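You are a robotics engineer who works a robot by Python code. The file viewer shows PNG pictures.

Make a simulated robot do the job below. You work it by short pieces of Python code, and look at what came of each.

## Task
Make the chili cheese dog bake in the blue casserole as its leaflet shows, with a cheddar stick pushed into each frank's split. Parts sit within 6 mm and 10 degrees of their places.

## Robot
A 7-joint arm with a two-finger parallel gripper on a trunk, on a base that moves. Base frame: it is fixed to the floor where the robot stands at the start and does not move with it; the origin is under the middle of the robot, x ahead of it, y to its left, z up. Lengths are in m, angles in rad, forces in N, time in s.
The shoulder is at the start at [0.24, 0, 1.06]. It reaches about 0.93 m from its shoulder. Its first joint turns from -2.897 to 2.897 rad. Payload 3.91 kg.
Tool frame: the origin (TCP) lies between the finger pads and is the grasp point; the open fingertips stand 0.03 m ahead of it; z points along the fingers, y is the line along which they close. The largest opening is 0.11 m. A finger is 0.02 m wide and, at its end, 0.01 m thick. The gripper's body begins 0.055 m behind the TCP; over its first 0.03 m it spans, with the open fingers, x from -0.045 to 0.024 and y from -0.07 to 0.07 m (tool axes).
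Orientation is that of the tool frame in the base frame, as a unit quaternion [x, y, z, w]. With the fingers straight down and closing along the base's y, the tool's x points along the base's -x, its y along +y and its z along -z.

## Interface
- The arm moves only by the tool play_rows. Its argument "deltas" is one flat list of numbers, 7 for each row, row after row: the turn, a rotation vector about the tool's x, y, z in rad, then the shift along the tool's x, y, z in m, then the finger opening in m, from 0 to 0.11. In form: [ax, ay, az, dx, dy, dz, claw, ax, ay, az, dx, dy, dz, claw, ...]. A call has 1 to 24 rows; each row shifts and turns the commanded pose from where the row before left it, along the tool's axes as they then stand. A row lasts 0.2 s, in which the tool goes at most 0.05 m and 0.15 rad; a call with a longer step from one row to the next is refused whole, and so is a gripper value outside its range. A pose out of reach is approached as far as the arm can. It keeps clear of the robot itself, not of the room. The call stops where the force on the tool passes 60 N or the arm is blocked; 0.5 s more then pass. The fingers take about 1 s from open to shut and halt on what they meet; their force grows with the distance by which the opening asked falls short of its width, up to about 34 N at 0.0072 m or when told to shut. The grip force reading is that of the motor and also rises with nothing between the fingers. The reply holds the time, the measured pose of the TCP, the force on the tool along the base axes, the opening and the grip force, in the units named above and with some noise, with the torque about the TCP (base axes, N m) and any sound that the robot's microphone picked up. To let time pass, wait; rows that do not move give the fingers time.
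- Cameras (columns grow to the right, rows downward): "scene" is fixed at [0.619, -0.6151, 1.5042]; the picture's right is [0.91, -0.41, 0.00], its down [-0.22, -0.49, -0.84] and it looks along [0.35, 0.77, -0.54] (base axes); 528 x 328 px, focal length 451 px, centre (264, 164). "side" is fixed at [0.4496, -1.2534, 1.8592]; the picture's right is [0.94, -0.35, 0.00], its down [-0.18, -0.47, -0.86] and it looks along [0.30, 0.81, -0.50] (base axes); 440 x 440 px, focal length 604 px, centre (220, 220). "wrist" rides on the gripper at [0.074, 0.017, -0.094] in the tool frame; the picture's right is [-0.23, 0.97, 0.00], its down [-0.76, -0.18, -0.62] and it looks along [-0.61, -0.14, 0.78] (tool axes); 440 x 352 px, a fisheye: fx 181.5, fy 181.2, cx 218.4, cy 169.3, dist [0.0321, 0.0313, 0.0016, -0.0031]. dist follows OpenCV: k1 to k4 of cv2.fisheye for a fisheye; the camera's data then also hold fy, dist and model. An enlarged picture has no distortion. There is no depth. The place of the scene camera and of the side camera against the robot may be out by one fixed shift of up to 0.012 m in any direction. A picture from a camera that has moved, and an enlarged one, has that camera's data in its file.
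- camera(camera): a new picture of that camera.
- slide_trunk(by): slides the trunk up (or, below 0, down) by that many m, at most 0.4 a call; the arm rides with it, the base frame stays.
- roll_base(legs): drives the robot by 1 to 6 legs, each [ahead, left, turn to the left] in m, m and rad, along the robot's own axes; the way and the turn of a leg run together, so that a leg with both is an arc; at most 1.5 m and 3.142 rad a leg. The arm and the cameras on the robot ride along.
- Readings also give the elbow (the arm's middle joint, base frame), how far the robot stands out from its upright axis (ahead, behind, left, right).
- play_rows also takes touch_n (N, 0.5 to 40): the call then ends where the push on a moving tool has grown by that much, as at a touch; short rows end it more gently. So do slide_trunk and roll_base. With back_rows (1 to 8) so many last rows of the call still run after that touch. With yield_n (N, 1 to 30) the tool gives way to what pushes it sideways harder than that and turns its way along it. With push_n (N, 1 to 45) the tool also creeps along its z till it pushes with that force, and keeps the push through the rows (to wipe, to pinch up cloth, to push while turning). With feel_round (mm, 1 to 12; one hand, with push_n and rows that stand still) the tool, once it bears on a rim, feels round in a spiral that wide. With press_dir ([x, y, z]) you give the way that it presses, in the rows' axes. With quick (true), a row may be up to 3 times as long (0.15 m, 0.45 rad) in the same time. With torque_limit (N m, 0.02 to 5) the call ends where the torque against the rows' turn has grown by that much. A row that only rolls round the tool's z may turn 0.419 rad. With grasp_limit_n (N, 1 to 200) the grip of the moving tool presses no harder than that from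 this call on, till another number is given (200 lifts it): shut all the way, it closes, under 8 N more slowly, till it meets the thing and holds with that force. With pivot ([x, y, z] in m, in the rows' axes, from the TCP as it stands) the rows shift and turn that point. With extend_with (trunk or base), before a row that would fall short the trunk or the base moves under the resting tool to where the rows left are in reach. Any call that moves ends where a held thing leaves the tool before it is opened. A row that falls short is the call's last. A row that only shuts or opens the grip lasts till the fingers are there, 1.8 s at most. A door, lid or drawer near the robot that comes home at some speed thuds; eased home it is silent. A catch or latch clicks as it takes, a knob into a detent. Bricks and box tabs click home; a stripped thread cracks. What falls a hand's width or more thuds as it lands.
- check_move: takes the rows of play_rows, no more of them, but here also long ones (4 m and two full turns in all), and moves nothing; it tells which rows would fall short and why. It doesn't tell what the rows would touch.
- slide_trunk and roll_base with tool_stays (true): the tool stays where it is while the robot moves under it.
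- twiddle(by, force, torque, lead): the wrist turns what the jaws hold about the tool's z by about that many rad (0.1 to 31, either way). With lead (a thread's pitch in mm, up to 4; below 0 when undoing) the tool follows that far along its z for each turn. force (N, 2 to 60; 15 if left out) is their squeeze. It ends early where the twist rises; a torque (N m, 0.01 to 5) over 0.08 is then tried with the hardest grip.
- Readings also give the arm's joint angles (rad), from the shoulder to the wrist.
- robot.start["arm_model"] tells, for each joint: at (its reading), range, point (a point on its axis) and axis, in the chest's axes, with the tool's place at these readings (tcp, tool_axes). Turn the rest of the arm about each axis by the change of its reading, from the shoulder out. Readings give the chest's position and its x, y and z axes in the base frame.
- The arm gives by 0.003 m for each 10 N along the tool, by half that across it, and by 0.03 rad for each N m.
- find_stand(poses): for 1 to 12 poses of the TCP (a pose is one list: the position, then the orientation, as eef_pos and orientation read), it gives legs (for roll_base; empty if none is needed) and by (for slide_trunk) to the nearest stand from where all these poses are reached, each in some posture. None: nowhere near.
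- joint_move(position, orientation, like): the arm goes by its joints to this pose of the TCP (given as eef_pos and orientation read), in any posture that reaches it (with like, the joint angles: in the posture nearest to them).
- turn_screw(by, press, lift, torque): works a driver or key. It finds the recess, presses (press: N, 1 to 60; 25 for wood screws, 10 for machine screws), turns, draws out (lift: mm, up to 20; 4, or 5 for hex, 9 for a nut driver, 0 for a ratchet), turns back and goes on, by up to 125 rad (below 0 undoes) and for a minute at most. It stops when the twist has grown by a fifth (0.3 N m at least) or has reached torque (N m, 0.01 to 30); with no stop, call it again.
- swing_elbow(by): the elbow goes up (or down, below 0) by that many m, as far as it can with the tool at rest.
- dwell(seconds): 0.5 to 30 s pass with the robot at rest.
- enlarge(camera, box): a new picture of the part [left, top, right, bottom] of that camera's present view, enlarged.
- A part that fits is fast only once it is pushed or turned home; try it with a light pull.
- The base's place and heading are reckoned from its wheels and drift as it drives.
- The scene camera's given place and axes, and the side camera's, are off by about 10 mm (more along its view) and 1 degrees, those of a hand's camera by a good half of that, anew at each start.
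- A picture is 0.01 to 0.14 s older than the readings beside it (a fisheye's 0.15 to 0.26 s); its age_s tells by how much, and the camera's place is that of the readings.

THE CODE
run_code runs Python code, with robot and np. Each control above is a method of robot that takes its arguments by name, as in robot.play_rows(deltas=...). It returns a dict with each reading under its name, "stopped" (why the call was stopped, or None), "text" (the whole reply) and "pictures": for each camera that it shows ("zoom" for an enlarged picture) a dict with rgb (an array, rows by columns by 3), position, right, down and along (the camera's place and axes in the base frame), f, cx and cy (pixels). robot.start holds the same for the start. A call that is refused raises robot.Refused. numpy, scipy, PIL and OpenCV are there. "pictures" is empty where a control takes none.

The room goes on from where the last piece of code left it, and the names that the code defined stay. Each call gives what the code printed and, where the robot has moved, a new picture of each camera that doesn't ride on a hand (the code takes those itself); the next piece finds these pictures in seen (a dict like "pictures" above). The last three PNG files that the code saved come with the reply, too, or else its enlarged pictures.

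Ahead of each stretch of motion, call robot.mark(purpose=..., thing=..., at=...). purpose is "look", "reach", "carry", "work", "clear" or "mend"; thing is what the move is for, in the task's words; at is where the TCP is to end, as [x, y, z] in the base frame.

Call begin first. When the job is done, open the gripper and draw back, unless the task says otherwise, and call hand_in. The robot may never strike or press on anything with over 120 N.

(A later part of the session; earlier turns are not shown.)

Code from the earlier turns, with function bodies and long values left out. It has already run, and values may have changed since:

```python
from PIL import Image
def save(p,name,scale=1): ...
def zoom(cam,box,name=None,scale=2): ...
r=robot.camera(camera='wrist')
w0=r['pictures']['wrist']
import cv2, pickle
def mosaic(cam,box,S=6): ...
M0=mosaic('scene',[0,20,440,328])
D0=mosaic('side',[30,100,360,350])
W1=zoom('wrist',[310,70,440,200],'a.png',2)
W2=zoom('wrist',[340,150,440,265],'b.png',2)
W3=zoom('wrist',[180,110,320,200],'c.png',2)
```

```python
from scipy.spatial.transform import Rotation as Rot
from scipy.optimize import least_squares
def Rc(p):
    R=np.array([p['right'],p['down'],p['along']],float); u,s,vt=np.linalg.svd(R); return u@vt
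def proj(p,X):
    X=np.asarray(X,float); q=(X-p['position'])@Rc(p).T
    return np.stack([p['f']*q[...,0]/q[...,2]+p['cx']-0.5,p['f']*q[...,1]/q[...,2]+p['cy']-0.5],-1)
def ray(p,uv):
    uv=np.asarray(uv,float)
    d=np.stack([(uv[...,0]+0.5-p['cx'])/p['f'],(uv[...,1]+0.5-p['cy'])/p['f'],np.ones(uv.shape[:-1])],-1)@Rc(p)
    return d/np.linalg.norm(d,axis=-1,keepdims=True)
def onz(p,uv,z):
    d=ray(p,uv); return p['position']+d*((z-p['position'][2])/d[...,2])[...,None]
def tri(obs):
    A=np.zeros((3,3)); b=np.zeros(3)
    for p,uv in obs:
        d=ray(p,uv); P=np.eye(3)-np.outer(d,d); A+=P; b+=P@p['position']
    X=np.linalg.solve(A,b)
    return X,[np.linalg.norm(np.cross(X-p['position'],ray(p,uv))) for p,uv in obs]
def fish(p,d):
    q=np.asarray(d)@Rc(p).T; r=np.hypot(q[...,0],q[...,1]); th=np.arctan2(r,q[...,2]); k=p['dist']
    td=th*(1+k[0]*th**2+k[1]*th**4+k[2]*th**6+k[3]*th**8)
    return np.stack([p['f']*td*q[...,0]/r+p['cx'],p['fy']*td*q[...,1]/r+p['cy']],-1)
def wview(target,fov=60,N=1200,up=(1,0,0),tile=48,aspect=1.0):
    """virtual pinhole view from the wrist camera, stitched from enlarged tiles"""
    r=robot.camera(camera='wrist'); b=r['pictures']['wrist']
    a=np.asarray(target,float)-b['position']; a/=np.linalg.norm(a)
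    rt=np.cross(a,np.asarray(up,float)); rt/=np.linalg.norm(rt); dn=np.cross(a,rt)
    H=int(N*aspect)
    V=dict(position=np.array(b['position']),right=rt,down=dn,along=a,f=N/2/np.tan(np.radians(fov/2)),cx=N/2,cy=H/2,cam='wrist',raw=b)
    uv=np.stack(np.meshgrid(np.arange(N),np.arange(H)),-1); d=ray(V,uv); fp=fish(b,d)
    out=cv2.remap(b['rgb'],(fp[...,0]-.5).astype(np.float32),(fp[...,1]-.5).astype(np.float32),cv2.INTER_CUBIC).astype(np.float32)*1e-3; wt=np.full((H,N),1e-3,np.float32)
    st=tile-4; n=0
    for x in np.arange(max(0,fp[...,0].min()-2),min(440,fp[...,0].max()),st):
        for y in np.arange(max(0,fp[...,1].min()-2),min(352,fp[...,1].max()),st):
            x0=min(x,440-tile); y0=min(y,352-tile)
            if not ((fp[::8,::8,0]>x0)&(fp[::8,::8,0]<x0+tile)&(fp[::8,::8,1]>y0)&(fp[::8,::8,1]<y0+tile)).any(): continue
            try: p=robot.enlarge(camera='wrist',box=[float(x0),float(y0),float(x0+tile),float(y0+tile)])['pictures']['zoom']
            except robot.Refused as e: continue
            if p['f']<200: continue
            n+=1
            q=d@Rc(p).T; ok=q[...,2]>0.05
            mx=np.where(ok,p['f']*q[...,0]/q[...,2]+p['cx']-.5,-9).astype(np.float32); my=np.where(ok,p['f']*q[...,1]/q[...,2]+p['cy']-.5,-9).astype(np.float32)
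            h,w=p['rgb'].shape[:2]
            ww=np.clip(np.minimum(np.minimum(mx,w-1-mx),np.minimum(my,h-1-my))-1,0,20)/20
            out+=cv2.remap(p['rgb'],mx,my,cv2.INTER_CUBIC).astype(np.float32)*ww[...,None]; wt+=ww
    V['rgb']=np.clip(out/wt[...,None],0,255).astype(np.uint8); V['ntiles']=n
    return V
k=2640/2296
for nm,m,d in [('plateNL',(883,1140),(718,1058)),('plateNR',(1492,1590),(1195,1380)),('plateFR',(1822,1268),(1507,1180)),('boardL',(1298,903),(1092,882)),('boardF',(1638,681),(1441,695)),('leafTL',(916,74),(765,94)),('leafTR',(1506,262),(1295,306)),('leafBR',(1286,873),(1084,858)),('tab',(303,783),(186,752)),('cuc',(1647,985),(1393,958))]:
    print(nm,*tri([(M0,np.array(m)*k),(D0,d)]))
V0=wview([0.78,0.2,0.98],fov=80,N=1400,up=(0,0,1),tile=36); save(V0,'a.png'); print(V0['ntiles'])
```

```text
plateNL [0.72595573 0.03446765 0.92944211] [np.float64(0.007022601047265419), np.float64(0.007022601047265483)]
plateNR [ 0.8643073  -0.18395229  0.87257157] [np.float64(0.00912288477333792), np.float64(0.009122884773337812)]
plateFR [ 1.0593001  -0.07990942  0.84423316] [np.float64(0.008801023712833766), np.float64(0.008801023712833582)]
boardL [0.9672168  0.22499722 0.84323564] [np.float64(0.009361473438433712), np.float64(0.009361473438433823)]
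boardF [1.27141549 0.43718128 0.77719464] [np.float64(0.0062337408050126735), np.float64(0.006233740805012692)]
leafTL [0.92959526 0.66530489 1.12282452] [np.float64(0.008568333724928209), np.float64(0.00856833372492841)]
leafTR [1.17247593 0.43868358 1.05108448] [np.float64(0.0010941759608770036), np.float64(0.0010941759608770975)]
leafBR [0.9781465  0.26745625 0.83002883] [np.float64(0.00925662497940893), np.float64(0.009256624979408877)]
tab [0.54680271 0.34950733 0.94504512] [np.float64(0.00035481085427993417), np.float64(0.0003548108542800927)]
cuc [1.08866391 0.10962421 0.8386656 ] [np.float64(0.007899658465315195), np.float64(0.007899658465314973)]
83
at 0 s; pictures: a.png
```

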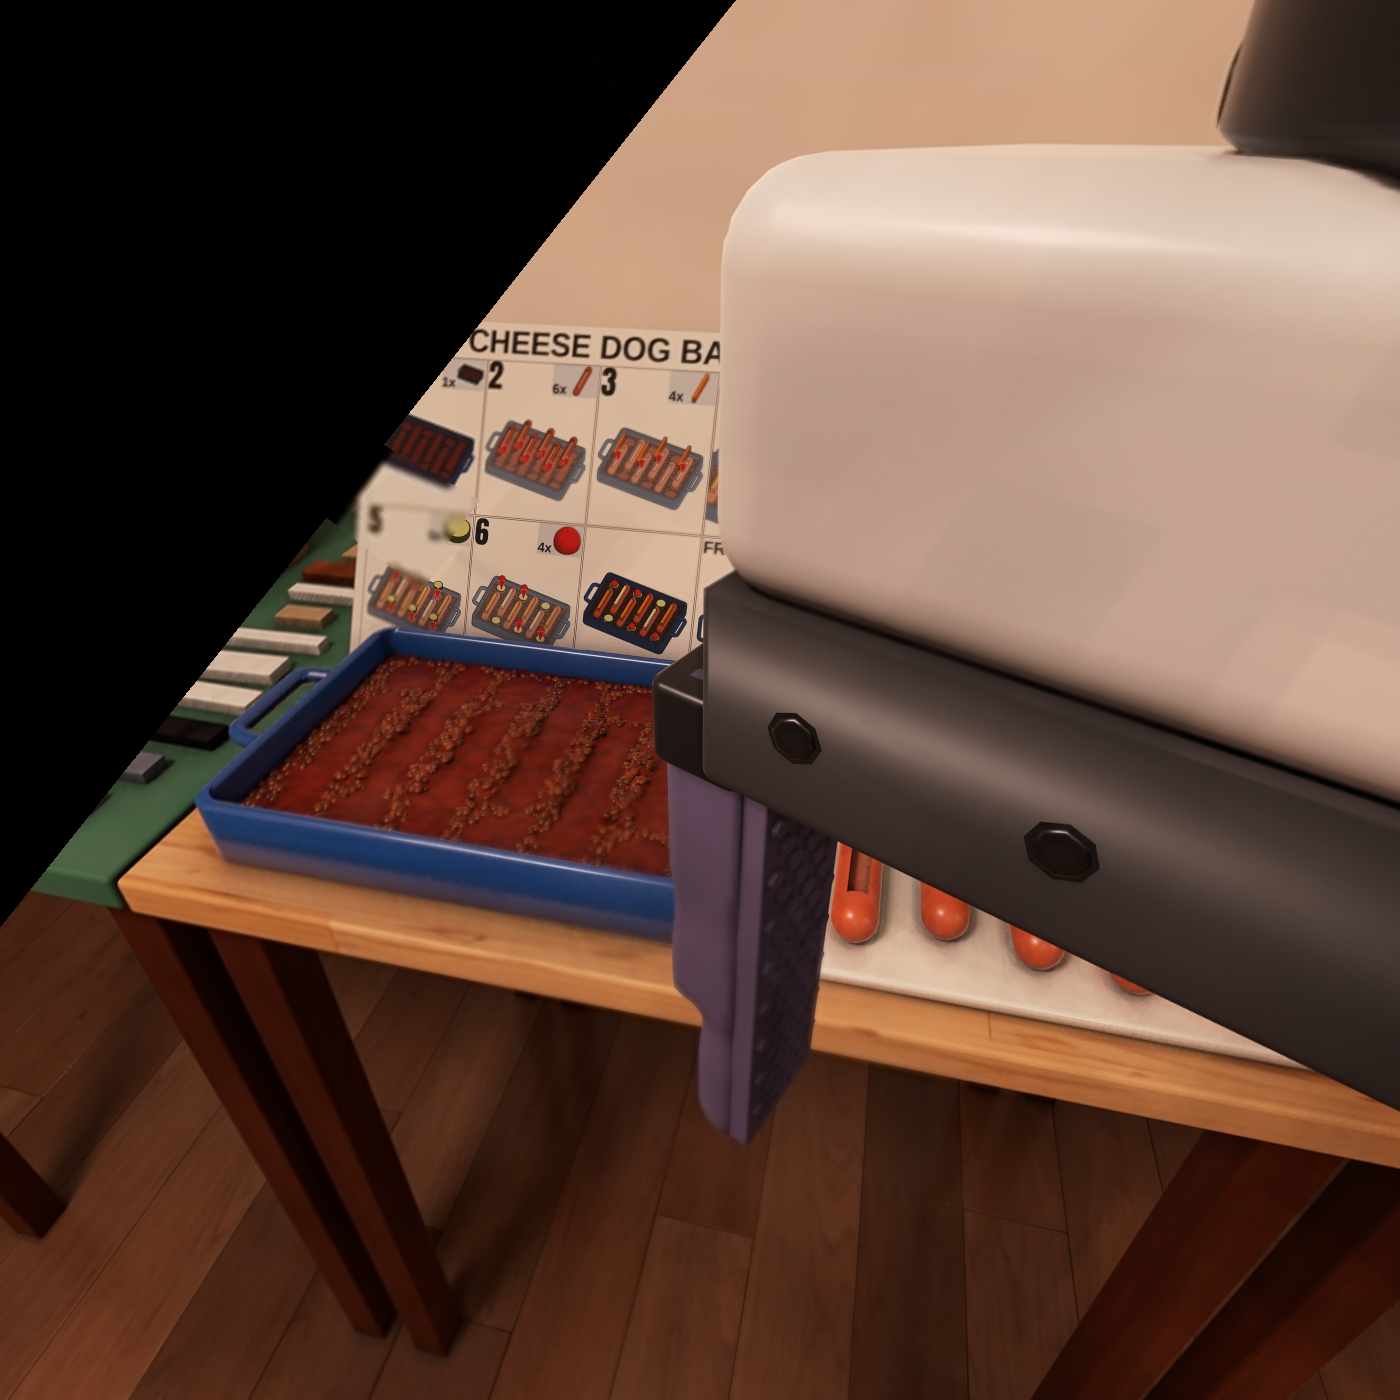

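```python
CAL={'scene':np.zeros(6),'side':np.zeros(6),'wrist':np.zeros(6)}
def cor(p,cal=None,extra=None):
    """picture with corrected pose"""
    cal=CAL if cal is None else cal
    c=cal[p['cam']]; R0=Rc(p.get('raw',p))
    w=R0.T@c[:3]; t=R0.T@c[3:6]
    if extra is not None: w=w+extra[:3]; t=t+extra[3:]
    Q=Rot.from_rotvec(w).as_matrix()
    q=dict(p); R=Rc(p)@Q.T
    q['right'],q['down'],q['along']=R; q['position']=np.asarray(p['position'])+t
    return q
K=lambda a:np.array(a)*k
pts={
'x23':[(M0,K((1079,464))),(D0,(909,473)),(V0,(589,526))],
'x12':[(M0,K((950,409))),(D0,(790,416)),(V0,(474,516))],
't23':[(M0,K((1157,216))),(D0,(990,246)),(V0,(600,366))],
'f1':[(M0,K((985,1118))),(D0,(807,1039)),(V0,(855,919))],
'f2':[(M0,K((1099,1160))),(D0,(903,1073)),(V0,(945,916))],
'f3':[(M0,K((1173,1236))),(D0,(962,1131))],
'f6':[(M0,K((1444,1428))),(D0,(1169,1269))],
'cNL':[(M0,K((405,709))),(V0,(211,794))],
'cFL':[(M0,K((774,555))),(D0,(612,555)),(V0,(391,634))],
'pNL':[(M0,K((883,1140))),(D0,(718,1058))],
'pNR':[(M0,K((1492,1590))),(D0,(1195,1380))],
'pFR':[(M0,K((1822,1268))),(D0,(1507,1180))],
'bL':[(M0,K((1298,903))),(D0,(1092,882))],
'bF':[(M0,K((1638,681))),(D0,(1441,695))],
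'lTL':[(M0,K((916,74))),(D0,(765,94))],
'lTR':[(M0,K((1506,262))),(D0,(1295,306))],
'c1':[(M0,K((1647,985))),(D0,(1393,958))],
'c2':[(M0,K((1657,714))),(D0,(1448,724))],
'c3':[(M0,K((2044,864))),(D0,(1783,868))],
'c4':[(M0,K((1474,851))),(D0,(1256,842))],
'c5':[(M0,K((1776,1076))),(D0,(1493,1033))],
'tab':[(M0,K((303,783))),(D0,(186,752)),(V0,(120,879))],
}
same=[['f1','f2','f3','f6'],['cNL','cFL'],['pNL','pNR','pFR'],['bL','bF'],['lTL','lTR'],['c1','c2','c3','c4','c5'],['x23','x12']]
names=list(pts)
def res(x):
    cal={'scene':x[:6],'side':x[6:12],'wrist':x[12:18]}; X=dict(zip(names,x[18:].reshape(-1,3))); r=[]
    cc={id(p):cor(p,cal) for p in (M0,D0,V0)}
    for n in names:
        for p,uv in pts[n]: r+=list((proj(cc[id(p)],X[n])-uv)/1.5)
    for g in same:
        for n in g[1:]: r.append((X[n][2]-X[g[0]][2])/0.0005)
    r+=list(x[:3]/.012)+list(x[3:6]/.011)+list(x[6:9]/.012)+list(x[9:12]/.011)+list(x[12:15]/.006)+list(x[15:18]/.004)
    return np.array(r)
x0=np.r_[np.zeros(18),np.concatenate([tri(pts[n])[0] for n in names])]
s=least_squares(res,x0,loss='soft_l1',x_scale=0.01)
np.set_printoptions(precision=4,suppress=True,linewidth=160)
print(s.cost,s.x[:18].reshape(3,6))
for n,X in zip(names,s.x[18:].reshape(-1,3)): print(n,X)
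CAL={'scene':s.x[:6],'side':s.x[6:12],'wrist':s.x[12:18]}
```

```text
9.970352656301483 [[-0.0023  0.0026 -0.002   0.0045  0.001  -0.    ]
 [-0.0033 -0.0038  0.0042 -0.0033  0.0044  0.0005]
 [-0.0018  0.0027  0.001   0.0003  0.0003 -0.0005]]
x23 [0.9357 0.4317 0.9798]
x12 [0.8945 0.5246 0.9797]
t23 [0.9936 0.4596 1.0927]
f1 [0.775  0.0865 0.8784]
f2 [0.8083 0.0454 0.8783]
f3 [ 0.8201 -0.0055  0.8783]
f6 [ 0.8721 -0.129   0.8784]
cNL [0.5978 0.4426 0.913 ]
cFL [0.7908 0.524  0.913 ]
pNL [0.7372 0.1061 0.8646]
pNR [ 0.8626 -0.1848  0.8647]
pFR [ 1.0402 -0.1078  0.8645]
bL [0.9515 0.1881 0.8622]
bF [1.1926 0.2964 0.8622]
lTL [0.9251 0.6536 1.1191]
lTR [1.0921 0.2721 1.1191]
c1 [1.0575 0.0552 0.8756]
c2 [1.1732 0.2454 0.8756]
c3 [1.2698 0.0582 0.8756]
c4 [1.0346 0.1748 0.8756]
c5 [ 1.0757 -0.018   0.8756]
tab [0.5428 0.483  0.8608]
at 0 s; pictures: none, as the robot has not moved
```

```python
TH=np.radians(23.5); EU=np.array([np.cos(TH),np.sin(TH),0]); EV=np.array([-np.sin(TH),np.cos(TH),0]); EZ=np.array([0,0,1.])
def W(u,v,z): return np.asarray(u)[...,None]*EU+np.asarray(v)[...,None]*EV+np.asarray(z)[...,None]*EZ
def UV(X): X=np.asarray(X); return np.stack([X@EU,X@EV,X[...,2]],-1)
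def ortho(p,z,u0,u1,v0,v1,res=0.0005,grid=None,gain=1.0):
    # image: up = +u, right = -v
    us=u1-(np.arange(int(round((u1-u0)/res)))+.5)*res; vs=v1-(np.arange(int(round((v1-v0)/res)))+.5)*res
    vv,uu=np.meshgrid(vs,us); q=proj(p,W(uu,vv,np.full_like(uu,z))).astype(np.float32)
    im=cv2.remap(p['rgb'],q[...,0],q[...,1],cv2.INTER_CUBIC)
    if gain!=1: im=(255*(im/255.)**(1/gain)).astype(np.uint8)
    if grid:
        im=im.copy()
        for u in np.arange(np.ceil(u0/grid)*grid,u1,grid):
            y=int(round((u1-u)/res-.5)); ov=im.copy(); cv2.line(ov,(0,y),(im.shape[1],y),(0,255,255),1); im=cv2.addWeighted(ov,.35,im,.65,0); cv2.putText(im,'%.3f'%u,(2,y-2),0,.45,(255,255,0),1)
        for v in np.arange(np.ceil(v0/grid)*grid,v1,grid):
            x=int(round((v1-v)/res-.5)); ov=im.copy(); cv2.line(ov,(x,0),(x,im.shape[0]),(0,255,255),1); im=cv2.addWeighted(ov,.35,im,.65,0); cv2.putText(im,'%.3f'%v,(x+2,12),0,.45,(255,255,0),1)
    return im
def sv(im,name): Image.fromarray(im).save(name)
sv(ortho(cor(M0),0.876,0.65,1.3,-0.6,0.3,0.0006,grid=0.05),'a.png')
for n,X in zip(names,s.x[18:].reshape(-1,3)): print(n,UV(X))
```

```text
x23 [1.0302 0.0228 0.9798]
x12 [1.0295 0.1244 0.9797]
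t23 [1.0944 0.0253 1.0927]
f1 [ 0.7452 -0.2297  0.8784]
f2 [ 0.7594 -0.2807  0.8783]
f3 [ 0.7499 -0.332   0.8783]
f6 [ 0.7483 -0.4661  0.8784]
cNL [0.7247 0.1675 0.913 ]
cFL [0.9342 0.1652 0.913 ]
pNL [ 0.7184 -0.1967  0.8646]
pNR [ 0.7173 -0.5134  0.8647]
pFR [ 0.9109 -0.5136  0.8645]
bL [ 0.9476 -0.2069  0.8622]
bF [ 1.2119 -0.2037  0.8622]
lTL [1.1089 0.2305 1.1191]
lTR [ 1.11   -0.186   1.1191]
c1 [ 0.9918 -0.3711  0.8756]
c2 [ 1.1738 -0.2428  0.8756]
c3 [ 1.1877 -0.453   0.8756]
c4 [ 1.0185 -0.2523  0.8756]
c5 [ 0.9793 -0.4454  0.8756]
tab [0.6904 0.2265 0.8608]
at 0 s; pictures: a.png
```

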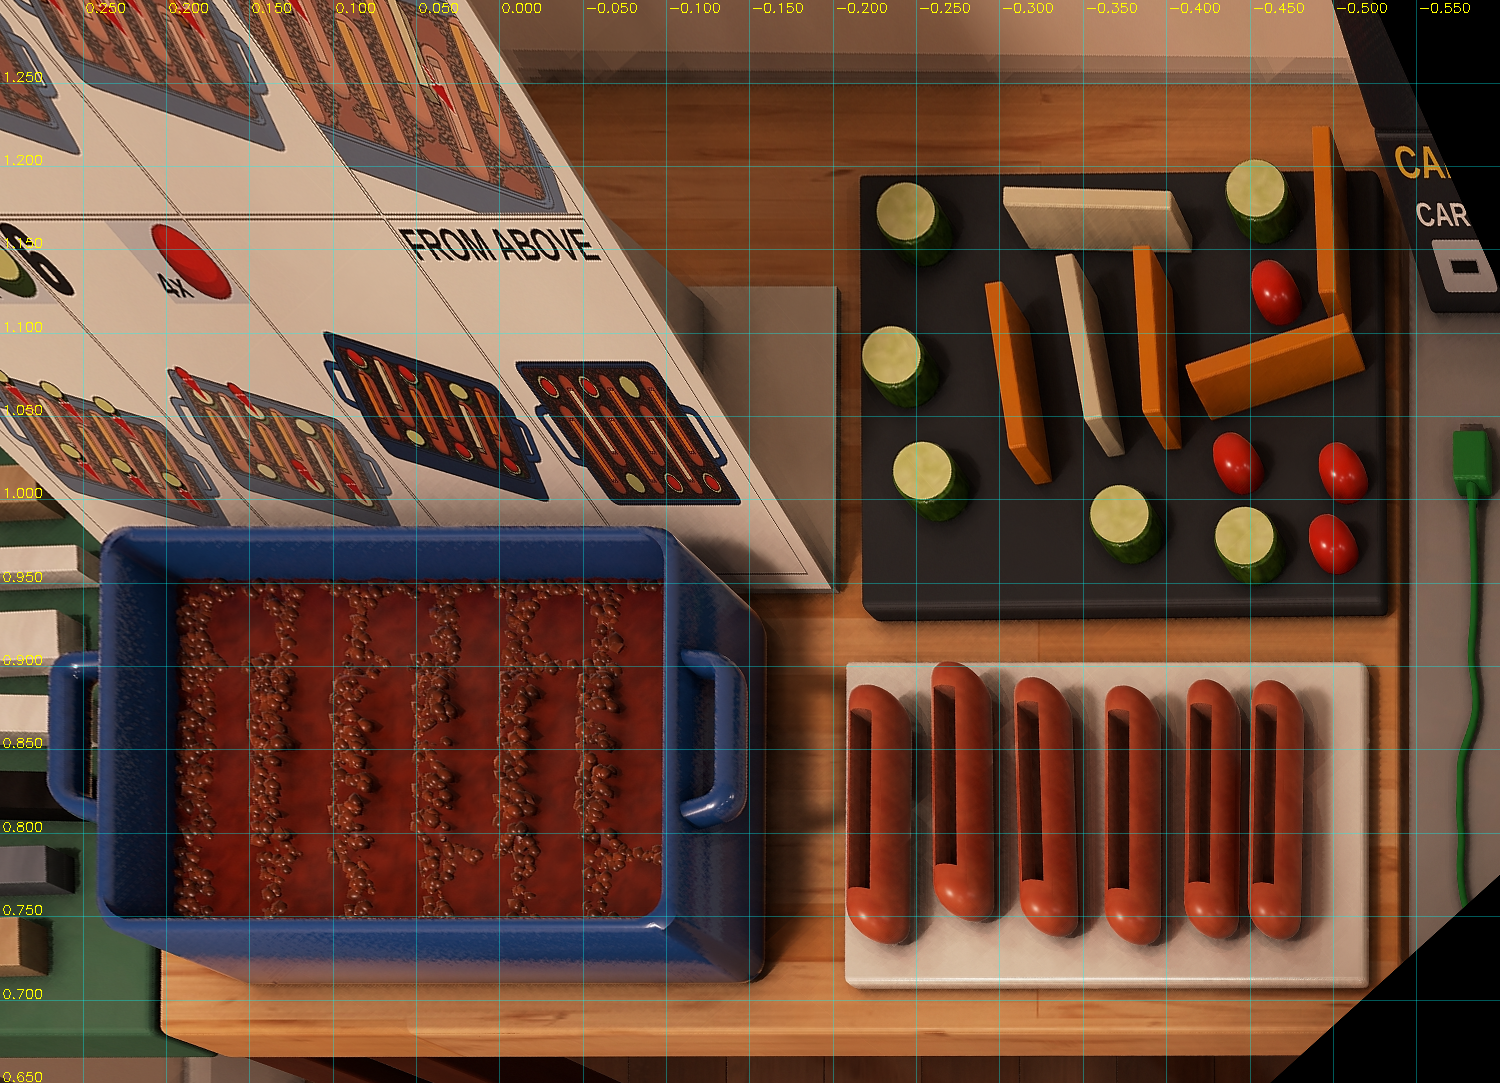

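```python
X=dict(zip(names,s.x[18:].reshape(-1,3)))
ex=X['lTR']-X['lTL']; ex[2]=0; ex/=np.linalg.norm(ex)
ey=X['x23']-X['t23']; ey-=ex*(ey@ex); ey/=np.linalg.norm(ey)
print(ex,ey,np.degrees(np.arcsin(-ey[2])))
def plane_view(p,O,ex,ey,x0,x1,y0,y1,res):
    xs=x0+(np.arange(int((x1-x0)/res))+.5)*res; ys=y0+(np.arange(int((y1-y0)/res))+.5)*res
    xx,yy=np.meshgrid(xs,ys); q=proj(p,O+xx[...,None]*ex+yy[...,None]*ey).astype(np.float32)
    return cv2.remap(p['rgb'],q[...,0],q[...,1],cv2.INTER_CUBIC)
LA=plane_view(cor(M0),X['x23'],ex,ey,0.095,0.21,0.02,0.125,0.0001)
LB=plane_view(cor(D0),X['x23'],ex,ey,0.095,0.21,0.02,0.125,0.0001)
g=lambda im,ga=1.6:(255*(im/255.)**(1/ga)).astype(np.uint8)
sv(g(LA),'a.png'); sv(g(LB),'b.png')
sv(plane_view(cor(M0),X['x23'],ex,ey,-0.22,0.22,-0.17,0.15,0.0003),'c.png')
```

```text
[ 0.4011 -0.916   0.    ] [-0.4529 -0.1983 -0.8692] 60.36731465074014
at 0 s; pictures: a.png, b.png, c.png
```

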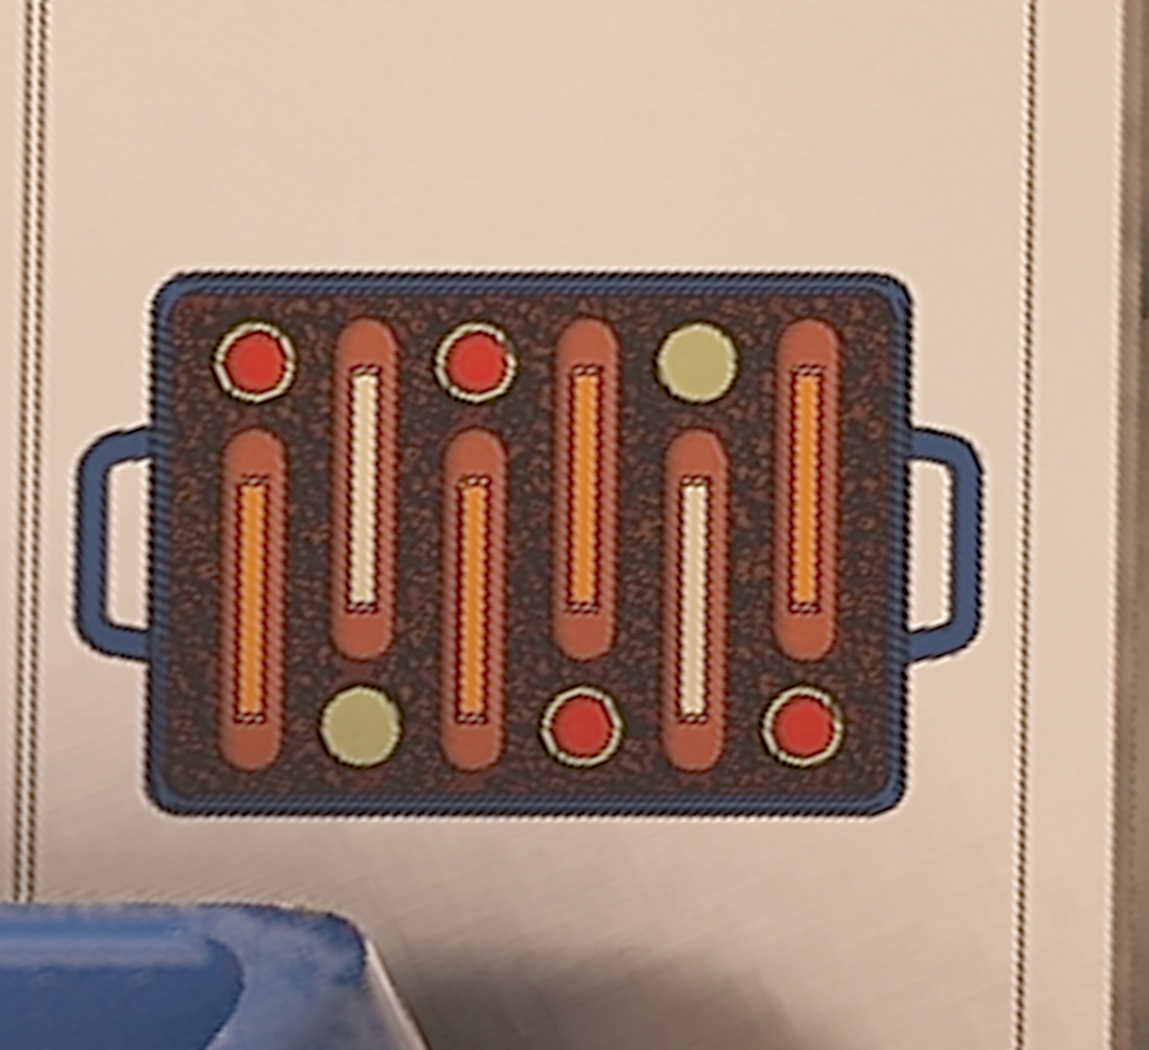

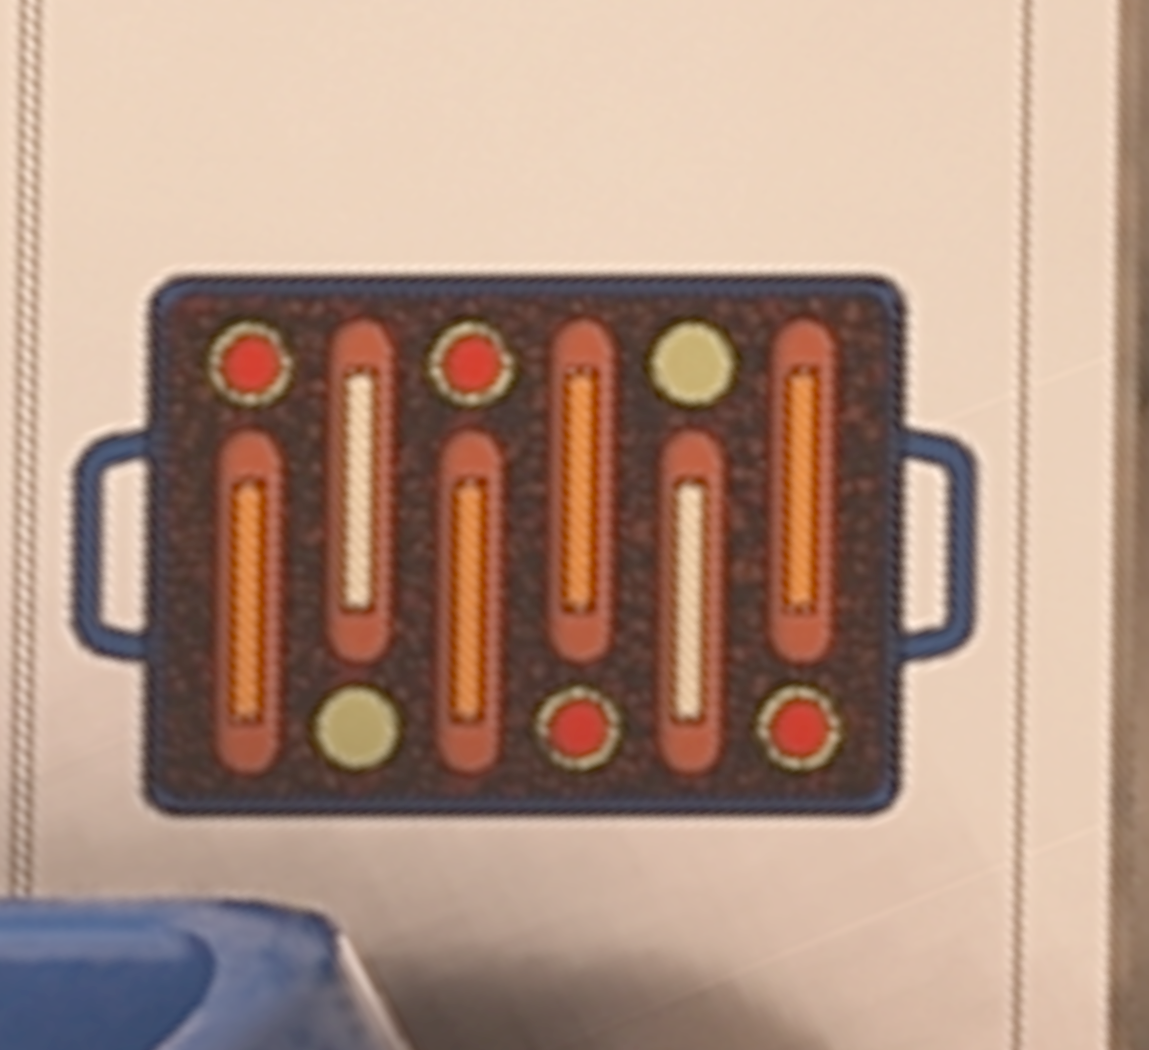

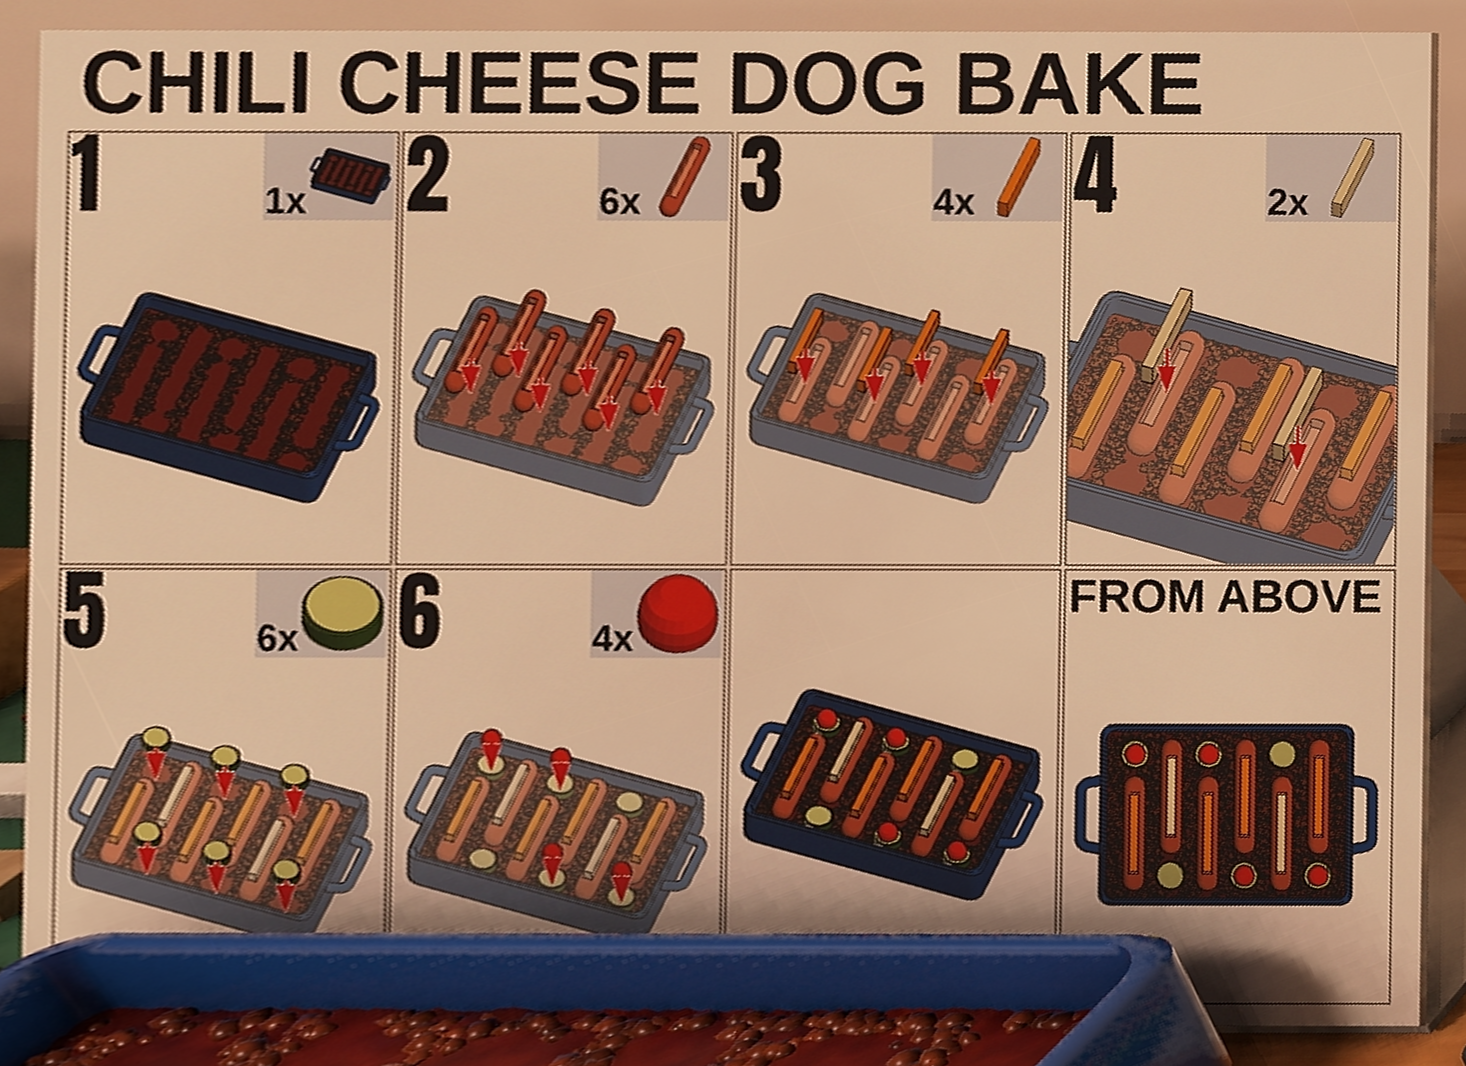

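```python
M0b=mosaic('scene',[360,90,528,280],S=5); D0b=mosaic('side',[290,170,440,340],S=6)
save(M0b,'a.png'); save(D0b,'b.png')
sv(ortho(cor(M0),0.914,0.69,0.97,-0.21,0.23,0.0003,grid=0.02,gain=1.4),'c.png')
```

```text
at 0 s; pictures: a.png, b.png, c.png
```

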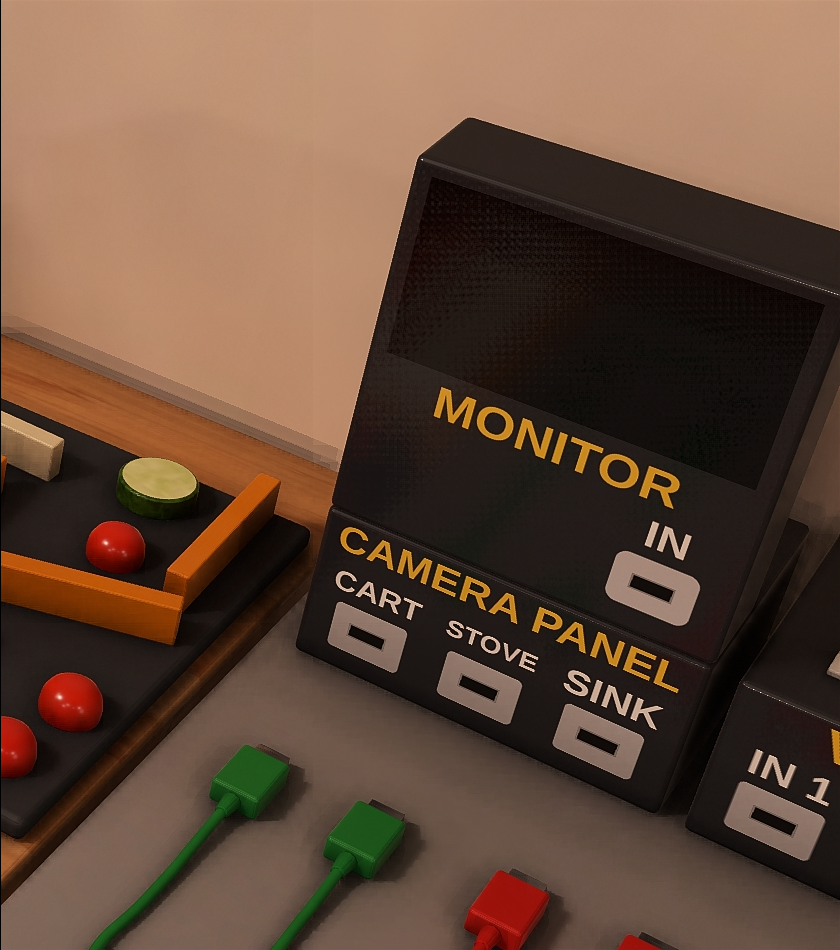

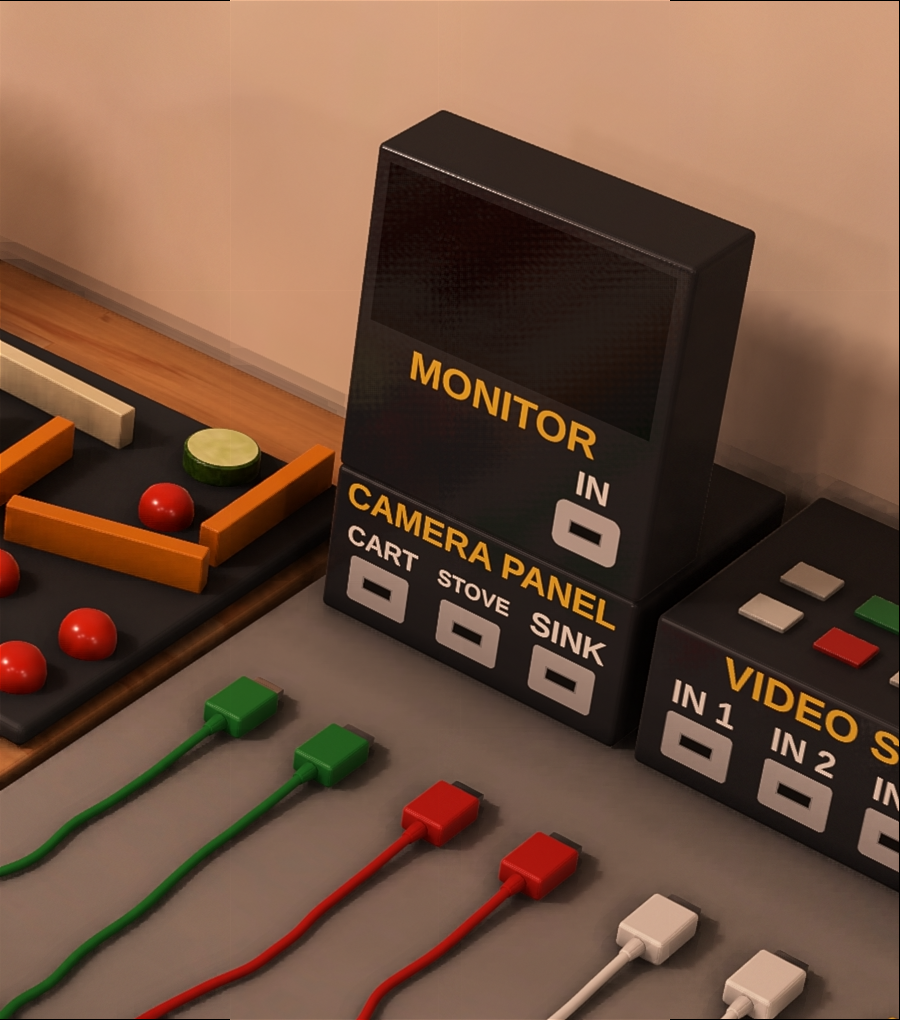

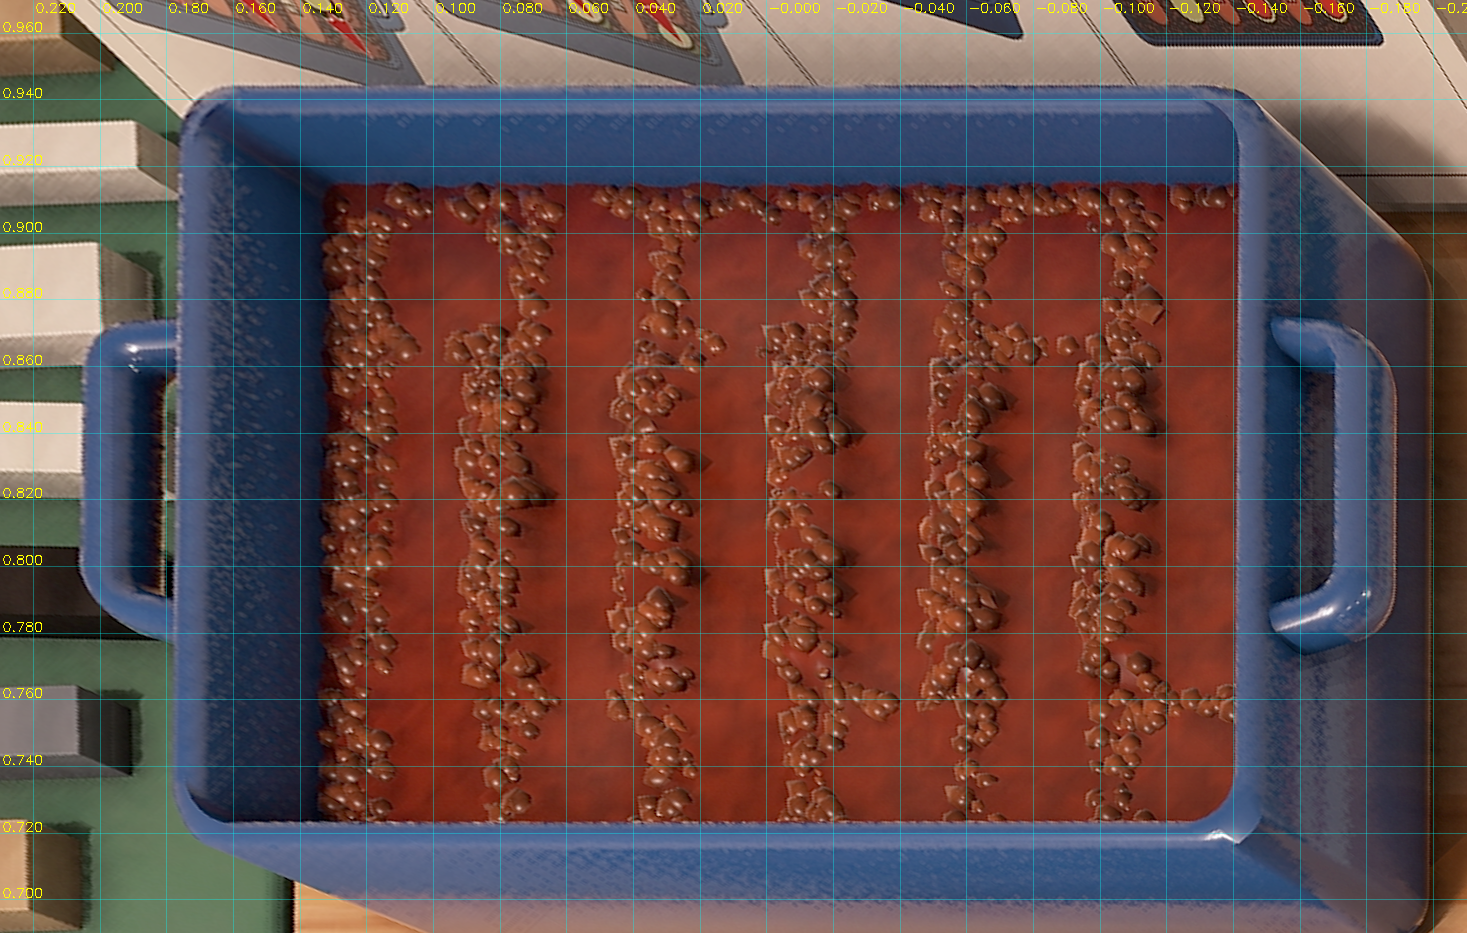

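```python
m=cor(M0b); d=cor(D0b)
for n,a,b in [('topFL',(420,159),(381,146)),('topBL',(469,117),(443,110)),('botFL',(297,645),(324,602)),('mid',(333,508),(342,466)),('stickfar',(270,477),(326,448))]:
    P,e=tri([(m,a),(d,b)]); print(n,UV(P),np.round(e,4))
print(UV(onz(m,(297,645),0.856)),UV(onz(m,(200,415),0.856)))
R0=np.diag([-1.,1,-1])
def RT(yaw_deg,tilt=None):
    R=Rot.from_rotvec([0,0,TH+np.radians(yaw_deg)]).as_matrix()@R0
    return R
def pose(u,v,z,yaw=0): return list(W(u,v,z))+list(Rot.from_matrix(RT(yaw)).as_quat())
poses=[pose(0.81,-0.47,0.895),pose(0.81,-0.23,0.895),pose(0.81,0.135,0.92),pose(0.91,0.135,0.92),pose(0.75,-0.105,0.92),pose(0.75,0.085,0.92),pose(1.19,-0.453,0.893),pose(1.174,-0.243,0.893),pose(1.17,-0.365,0.9,90),pose(1.07,-0.47,0.9,-72),pose(1.15,-0.503,0.9),pose(1.17,-0.365,1.0,-90)]
poses=[[float(x) for x in p] for p in poses]
r=robot.find_stand(poses=poses); print(r['text'])
```

```text
topFL [ 1.1408 -0.5522  1.1003] [0.0005 0.0005]
topBL [ 1.1888 -0.5517  1.1006] [0.0004 0.0004]
botFL [ 1.1418 -0.5504  0.8542] [0.0001 0.0001]
mid [ 1.1409 -0.5518  0.932 ] [0.0004 0.0004]
stickfar [ 1.2118 -0.4968  0.8846] [0.0004 0.0004]
[ 1.1397 -0.5511  0.856 ] [ 1.2792 -0.4301  0.856 ]
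legs: [[0.45, -0.075, 0.0]]
by: -0.1
at 0 s; pictures: scene, side
```

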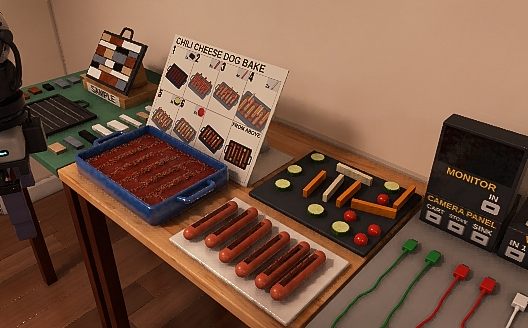

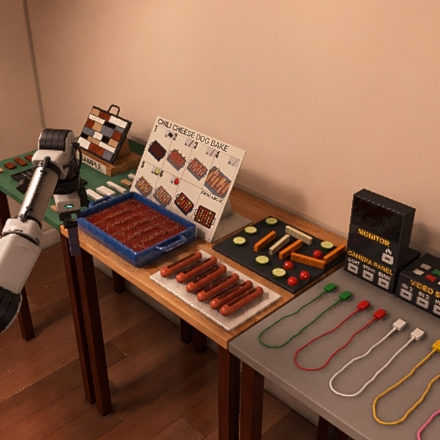

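```python
AM=robot.start['arm_model']; q_at=np.array(AM['at']); QR=np.array(AM['range']); AP=np.array(AM['point']); AA=np.array(AM['axis']); AA/=np.linalg.norm(AA,axis=1)[:,None]
def fk(q):
    R=np.eye(3); t=np.zeros(3); P=[]; A=[]
    for i in range(7):
        P.append(R@AP[i]+t); A.append(R@AA[i])
        Q=Rot.from_rotvec(AA[i]*(q[i]-q_at[i])).as_matrix()
        t=R@(AP[i]-Q@AP[i])+t; R=R@Q
    return R@np.array(AM['tcp'])+t,R@np.array(AM['tool_axes']).T,np.array(P),np.array(A)
def ik(p,R,q0,n=150):
    q=q0.copy(); mid=QR.mean(1); half=(QR[:,1]-QR[:,0])/2
    for it in range(n):
        pp,RR,P,A=fk(q); e=np.r_[p-pp,0.3*Rot.from_matrix(R@RR.T).as_rotvec()]
        J=np.vstack([np.cross(A,pp-P).T,0.3*A.T]); Ji=J.T@np.linalg.inv(J@J.T+1e-4*np.eye(6))
        s_=(q-mid)/half
        dq=Ji@e-(np.eye(7)-Ji@J)@(0.15*s_**5)
        q=np.clip(q+dq*min(1,0.25/np.abs(dq).max()),QR[:,0],QR[:,1])
    return q,np.linalg.norm(e),P
tests=[(0.81,-0.47,0.895,0),(0.81,-0.23,0.895,0),(0.81,-0.23,1.0,0),(0.81,0.135,0.925,0),(0.91,0.135,0.925,0),(0.75,-0.105,0.925,0),(0.75,-0.105,1.0,0),(1.19,-0.453,0.893,0),(1.19,-0.453,0.97,0),(1.17,-0.365,0.9,90),(1.17,-0.365,0.9,-90),(1.07,-0.47,0.9,-72),(1.07,-0.47,0.9,108),(1.15,-0.5,0.9,0)]
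def trystand(bu,bv,hd,zc,verbose=True):
    Rb=Rot.from_rotvec([0,0,np.radians(hd)]).as_matrix(); c=W(bu,bv,zc)+Rb@np.array([0.139,0,0])
    for u,v,z,yw in tests:
        q,e,P=ik(Rb.T@(W(u,v,z)-c),Rb.T@RT(yw),q_at)
        print((u,v,z,yw),'err %.4f'%e,np.round(q,2),'margin %.2f'%np.minimum(q-QR[:,0],QR[:,1]-q).min(),'elbow',np.round(UV(Rb@P[3]+c),2))
for st in [(0.33,-0.27,23.5,1.14),(0.35,-0.25,0,1.14)]:
    print(st); trystand(*st)
```

```text
(0.33, -0.27, 23.5, 1.14)
(0.81, -0.47, 0.895, 0) err 0.0000 [ 1.9   1.62 -1.73  2.43  1.49 -1.43  0.54] margin 0.13 elbow [ 0.49 -0.62  1.15]
(0.81, -0.23, 0.895, 0) err 0.0364 [ 1.15  1.62 -1.75  2.57  1.44 -1.44  1.5 ] margin 0.00 elbow [ 0.75 -0.58  1.15]
(0.81, -0.23, 1.0, 0) err 0.0273 [ 1.18  1.73 -1.34  2.57  1.85 -1.54  1.46] margin 0.00 elbow [ 0.73 -0.58  1.21]
(0.81, 0.135, 0.925, 0) err 0.0000 [-0.08  1.61 -1.63  1.92  1.59 -1.51  1.99] margin 0.50 elbow [ 0.92 -0.21  1.15]
(0.91, 0.135, 0.925, 0) err 0.0000 [-0.02  1.59 -1.61  1.69  1.59 -1.52  1.72] margin 0.48 elbow [ 0.93 -0.23  1.15]
(0.75, -0.105, 0.925, 0) err 0.0395 [ 0.58  1.66 -1.63  2.57  1.56 -1.47  2.06] margin 0.00 elbow [ 0.89 -0.44  1.17]
(0.75, -0.105, 1.0, 0) err 0.0266 [ 0.61  1.75 -1.35  2.57  1.85 -1.52  2.02] margin 0.00 elbow [ 0.88 -0.44  1.21]
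(1.19, -0.453, 0.893, 0) err 0.0000 [ 0.84  1.49 -1.56  1.11  1.49 -1.54  0.27] margin 0.46 elbow [ 0.83 -0.51  1.11]
(1.19, -0.453, 0.97, 0) err 0.0000 [ 0.84  1.61 -1.54  1.11  1.59 -1.62  0.27] margin 0.39 elbow [ 0.83 -0.52  1.16]
(1.17, -0.365, 0.9, 90) err 0.0000 [ 0.82  1.52 -1.6   1.33  1.53 -1.53 -1.06] margin 0.48 elbow [ 0.84 -0.51  1.12]
(1.17, -0.365, 0.9, -90) err 0.0000 [ 0.82  1.52 -1.59  1.33  1.52 -1.54  2.08] margin 0.47 elbow [ 0.84 -0.51  1.12]
(1.07, -0.47, 0.9, -72) err 0.0000 [ 1.2   1.55 -1.64  1.65  1.54 -1.51  1.7 ] margin 0.50 elbow [ 0.73 -0.59  1.13]
(1.07, -0.47, 0.9, 108) err 0.0000 [ 1.2   1.55 -1.64  1.65  1.54 -1.5  -1.44] margin 0.50 elbow [ 0.73 -0.59  1.13]
(1.15, -0.5, 0.9, 0) err 0.0000 [ 1.    1.51 -1.58  1.25  1.52 -1.54  0.25] margin 0.47 elbow [ 0.79 -0.55  1.12]
(0.35, -0.25, 0, 1.14)
(0.81, -0.47, 0.895, 0) err 0.0001 [ 1.34  1.62 -1.74  2.56  1.46 -1.44  0.82] margin 0.01 elbow [ 0.54 -0.71  1.15]
(0.81, -0.23, 0.895, 0) err 0.0030 [ 0.42  1.61 -1.74  2.57  1.45 -1.44  1.75] margin 0.00 elbow [ 0.84 -0.59  1.15]
(0.81, -0.23, 1.0, 0) err 0.0000 [ 0.45  1.74 -1.37  2.56  1.83 -1.54  1.71] margin 0.01 elbow [ 0.83 -0.59  1.21]
(0.81, 0.135, 0.925, 0) err 0.0000 [-0.69  1.59 -1.61  1.66  1.59 -1.53  1.94] margin 0.48 elbow [ 0.91 -0.21  1.15]
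(0.91, 0.135, 0.925, 0) err 0.0000 [-0.65  1.57 -1.59  1.43  1.57 -1.55  1.67] margin 0.46 elbow [ 0.91 -0.23  1.14]
(0.75, -0.105, 0.925, 0) err 0.0000 [-0.1   1.65 -1.63  2.48  1.57 -1.47  2.17] margin 0.09 elbow [ 0.92 -0.42  1.17]
(0.75, -0.105, 1.0, 0) err 0.0000 [-0.08  1.76 -1.41  2.46  1.81 -1.53  2.14] margin 0.11 elbow [ 0.91 -0.43  1.21]
(1.19, -0.453, 0.893, 0) err 0.0000 [ 0.37  1.5  -1.58  1.21  1.5  -1.54  0.44] margin 0.47 elbow [ 0.85 -0.57  1.11]
(1.19, -0.453, 0.97, 0) err 0.0000 [ 0.37  1.62 -1.55  1.22  1.61 -1.61  0.44] margin 0.40 elbow [ 0.85 -0.57  1.16]
(1.17, -0.365, 0.9, 90) err 0.0000 [ 0.31  1.52 -1.6   1.37  1.53 -1.53 -0.92] margin 0.48 elbow [ 0.86 -0.56  1.12]
(1.17, -0.365, 0.9, -90) err 0.0000 [ 0.31  1.52 -1.6   1.37  1.52 -1.53  2.22] margin 0.47 elbow [ 0.86 -0.56  1.12]
(1.07, -0.47, 0.9, -72) err 0.0000 [ 0.7   1.55 -1.65  1.74  1.54 -1.5   1.89] margin 0.51 elbow [ 0.76 -0.65  1.13]
(1.07, -0.47, 0.9, 108) err 0.0000 [ 0.7   1.56 -1.65  1.74  1.54 -1.5  -1.25] margin 0.51 elbow [ 0.76 -0.65  1.13]
(1.15, -0.5, 0.9, 0) err 0.0000 [ 0.54  1.52 -1.6   1.37  1.53 -1.53  0.43] margin 0.48 elbow [ 0.81 -0.62  1.12]
at 0 s; pictures: none, as the robot has not moved
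```

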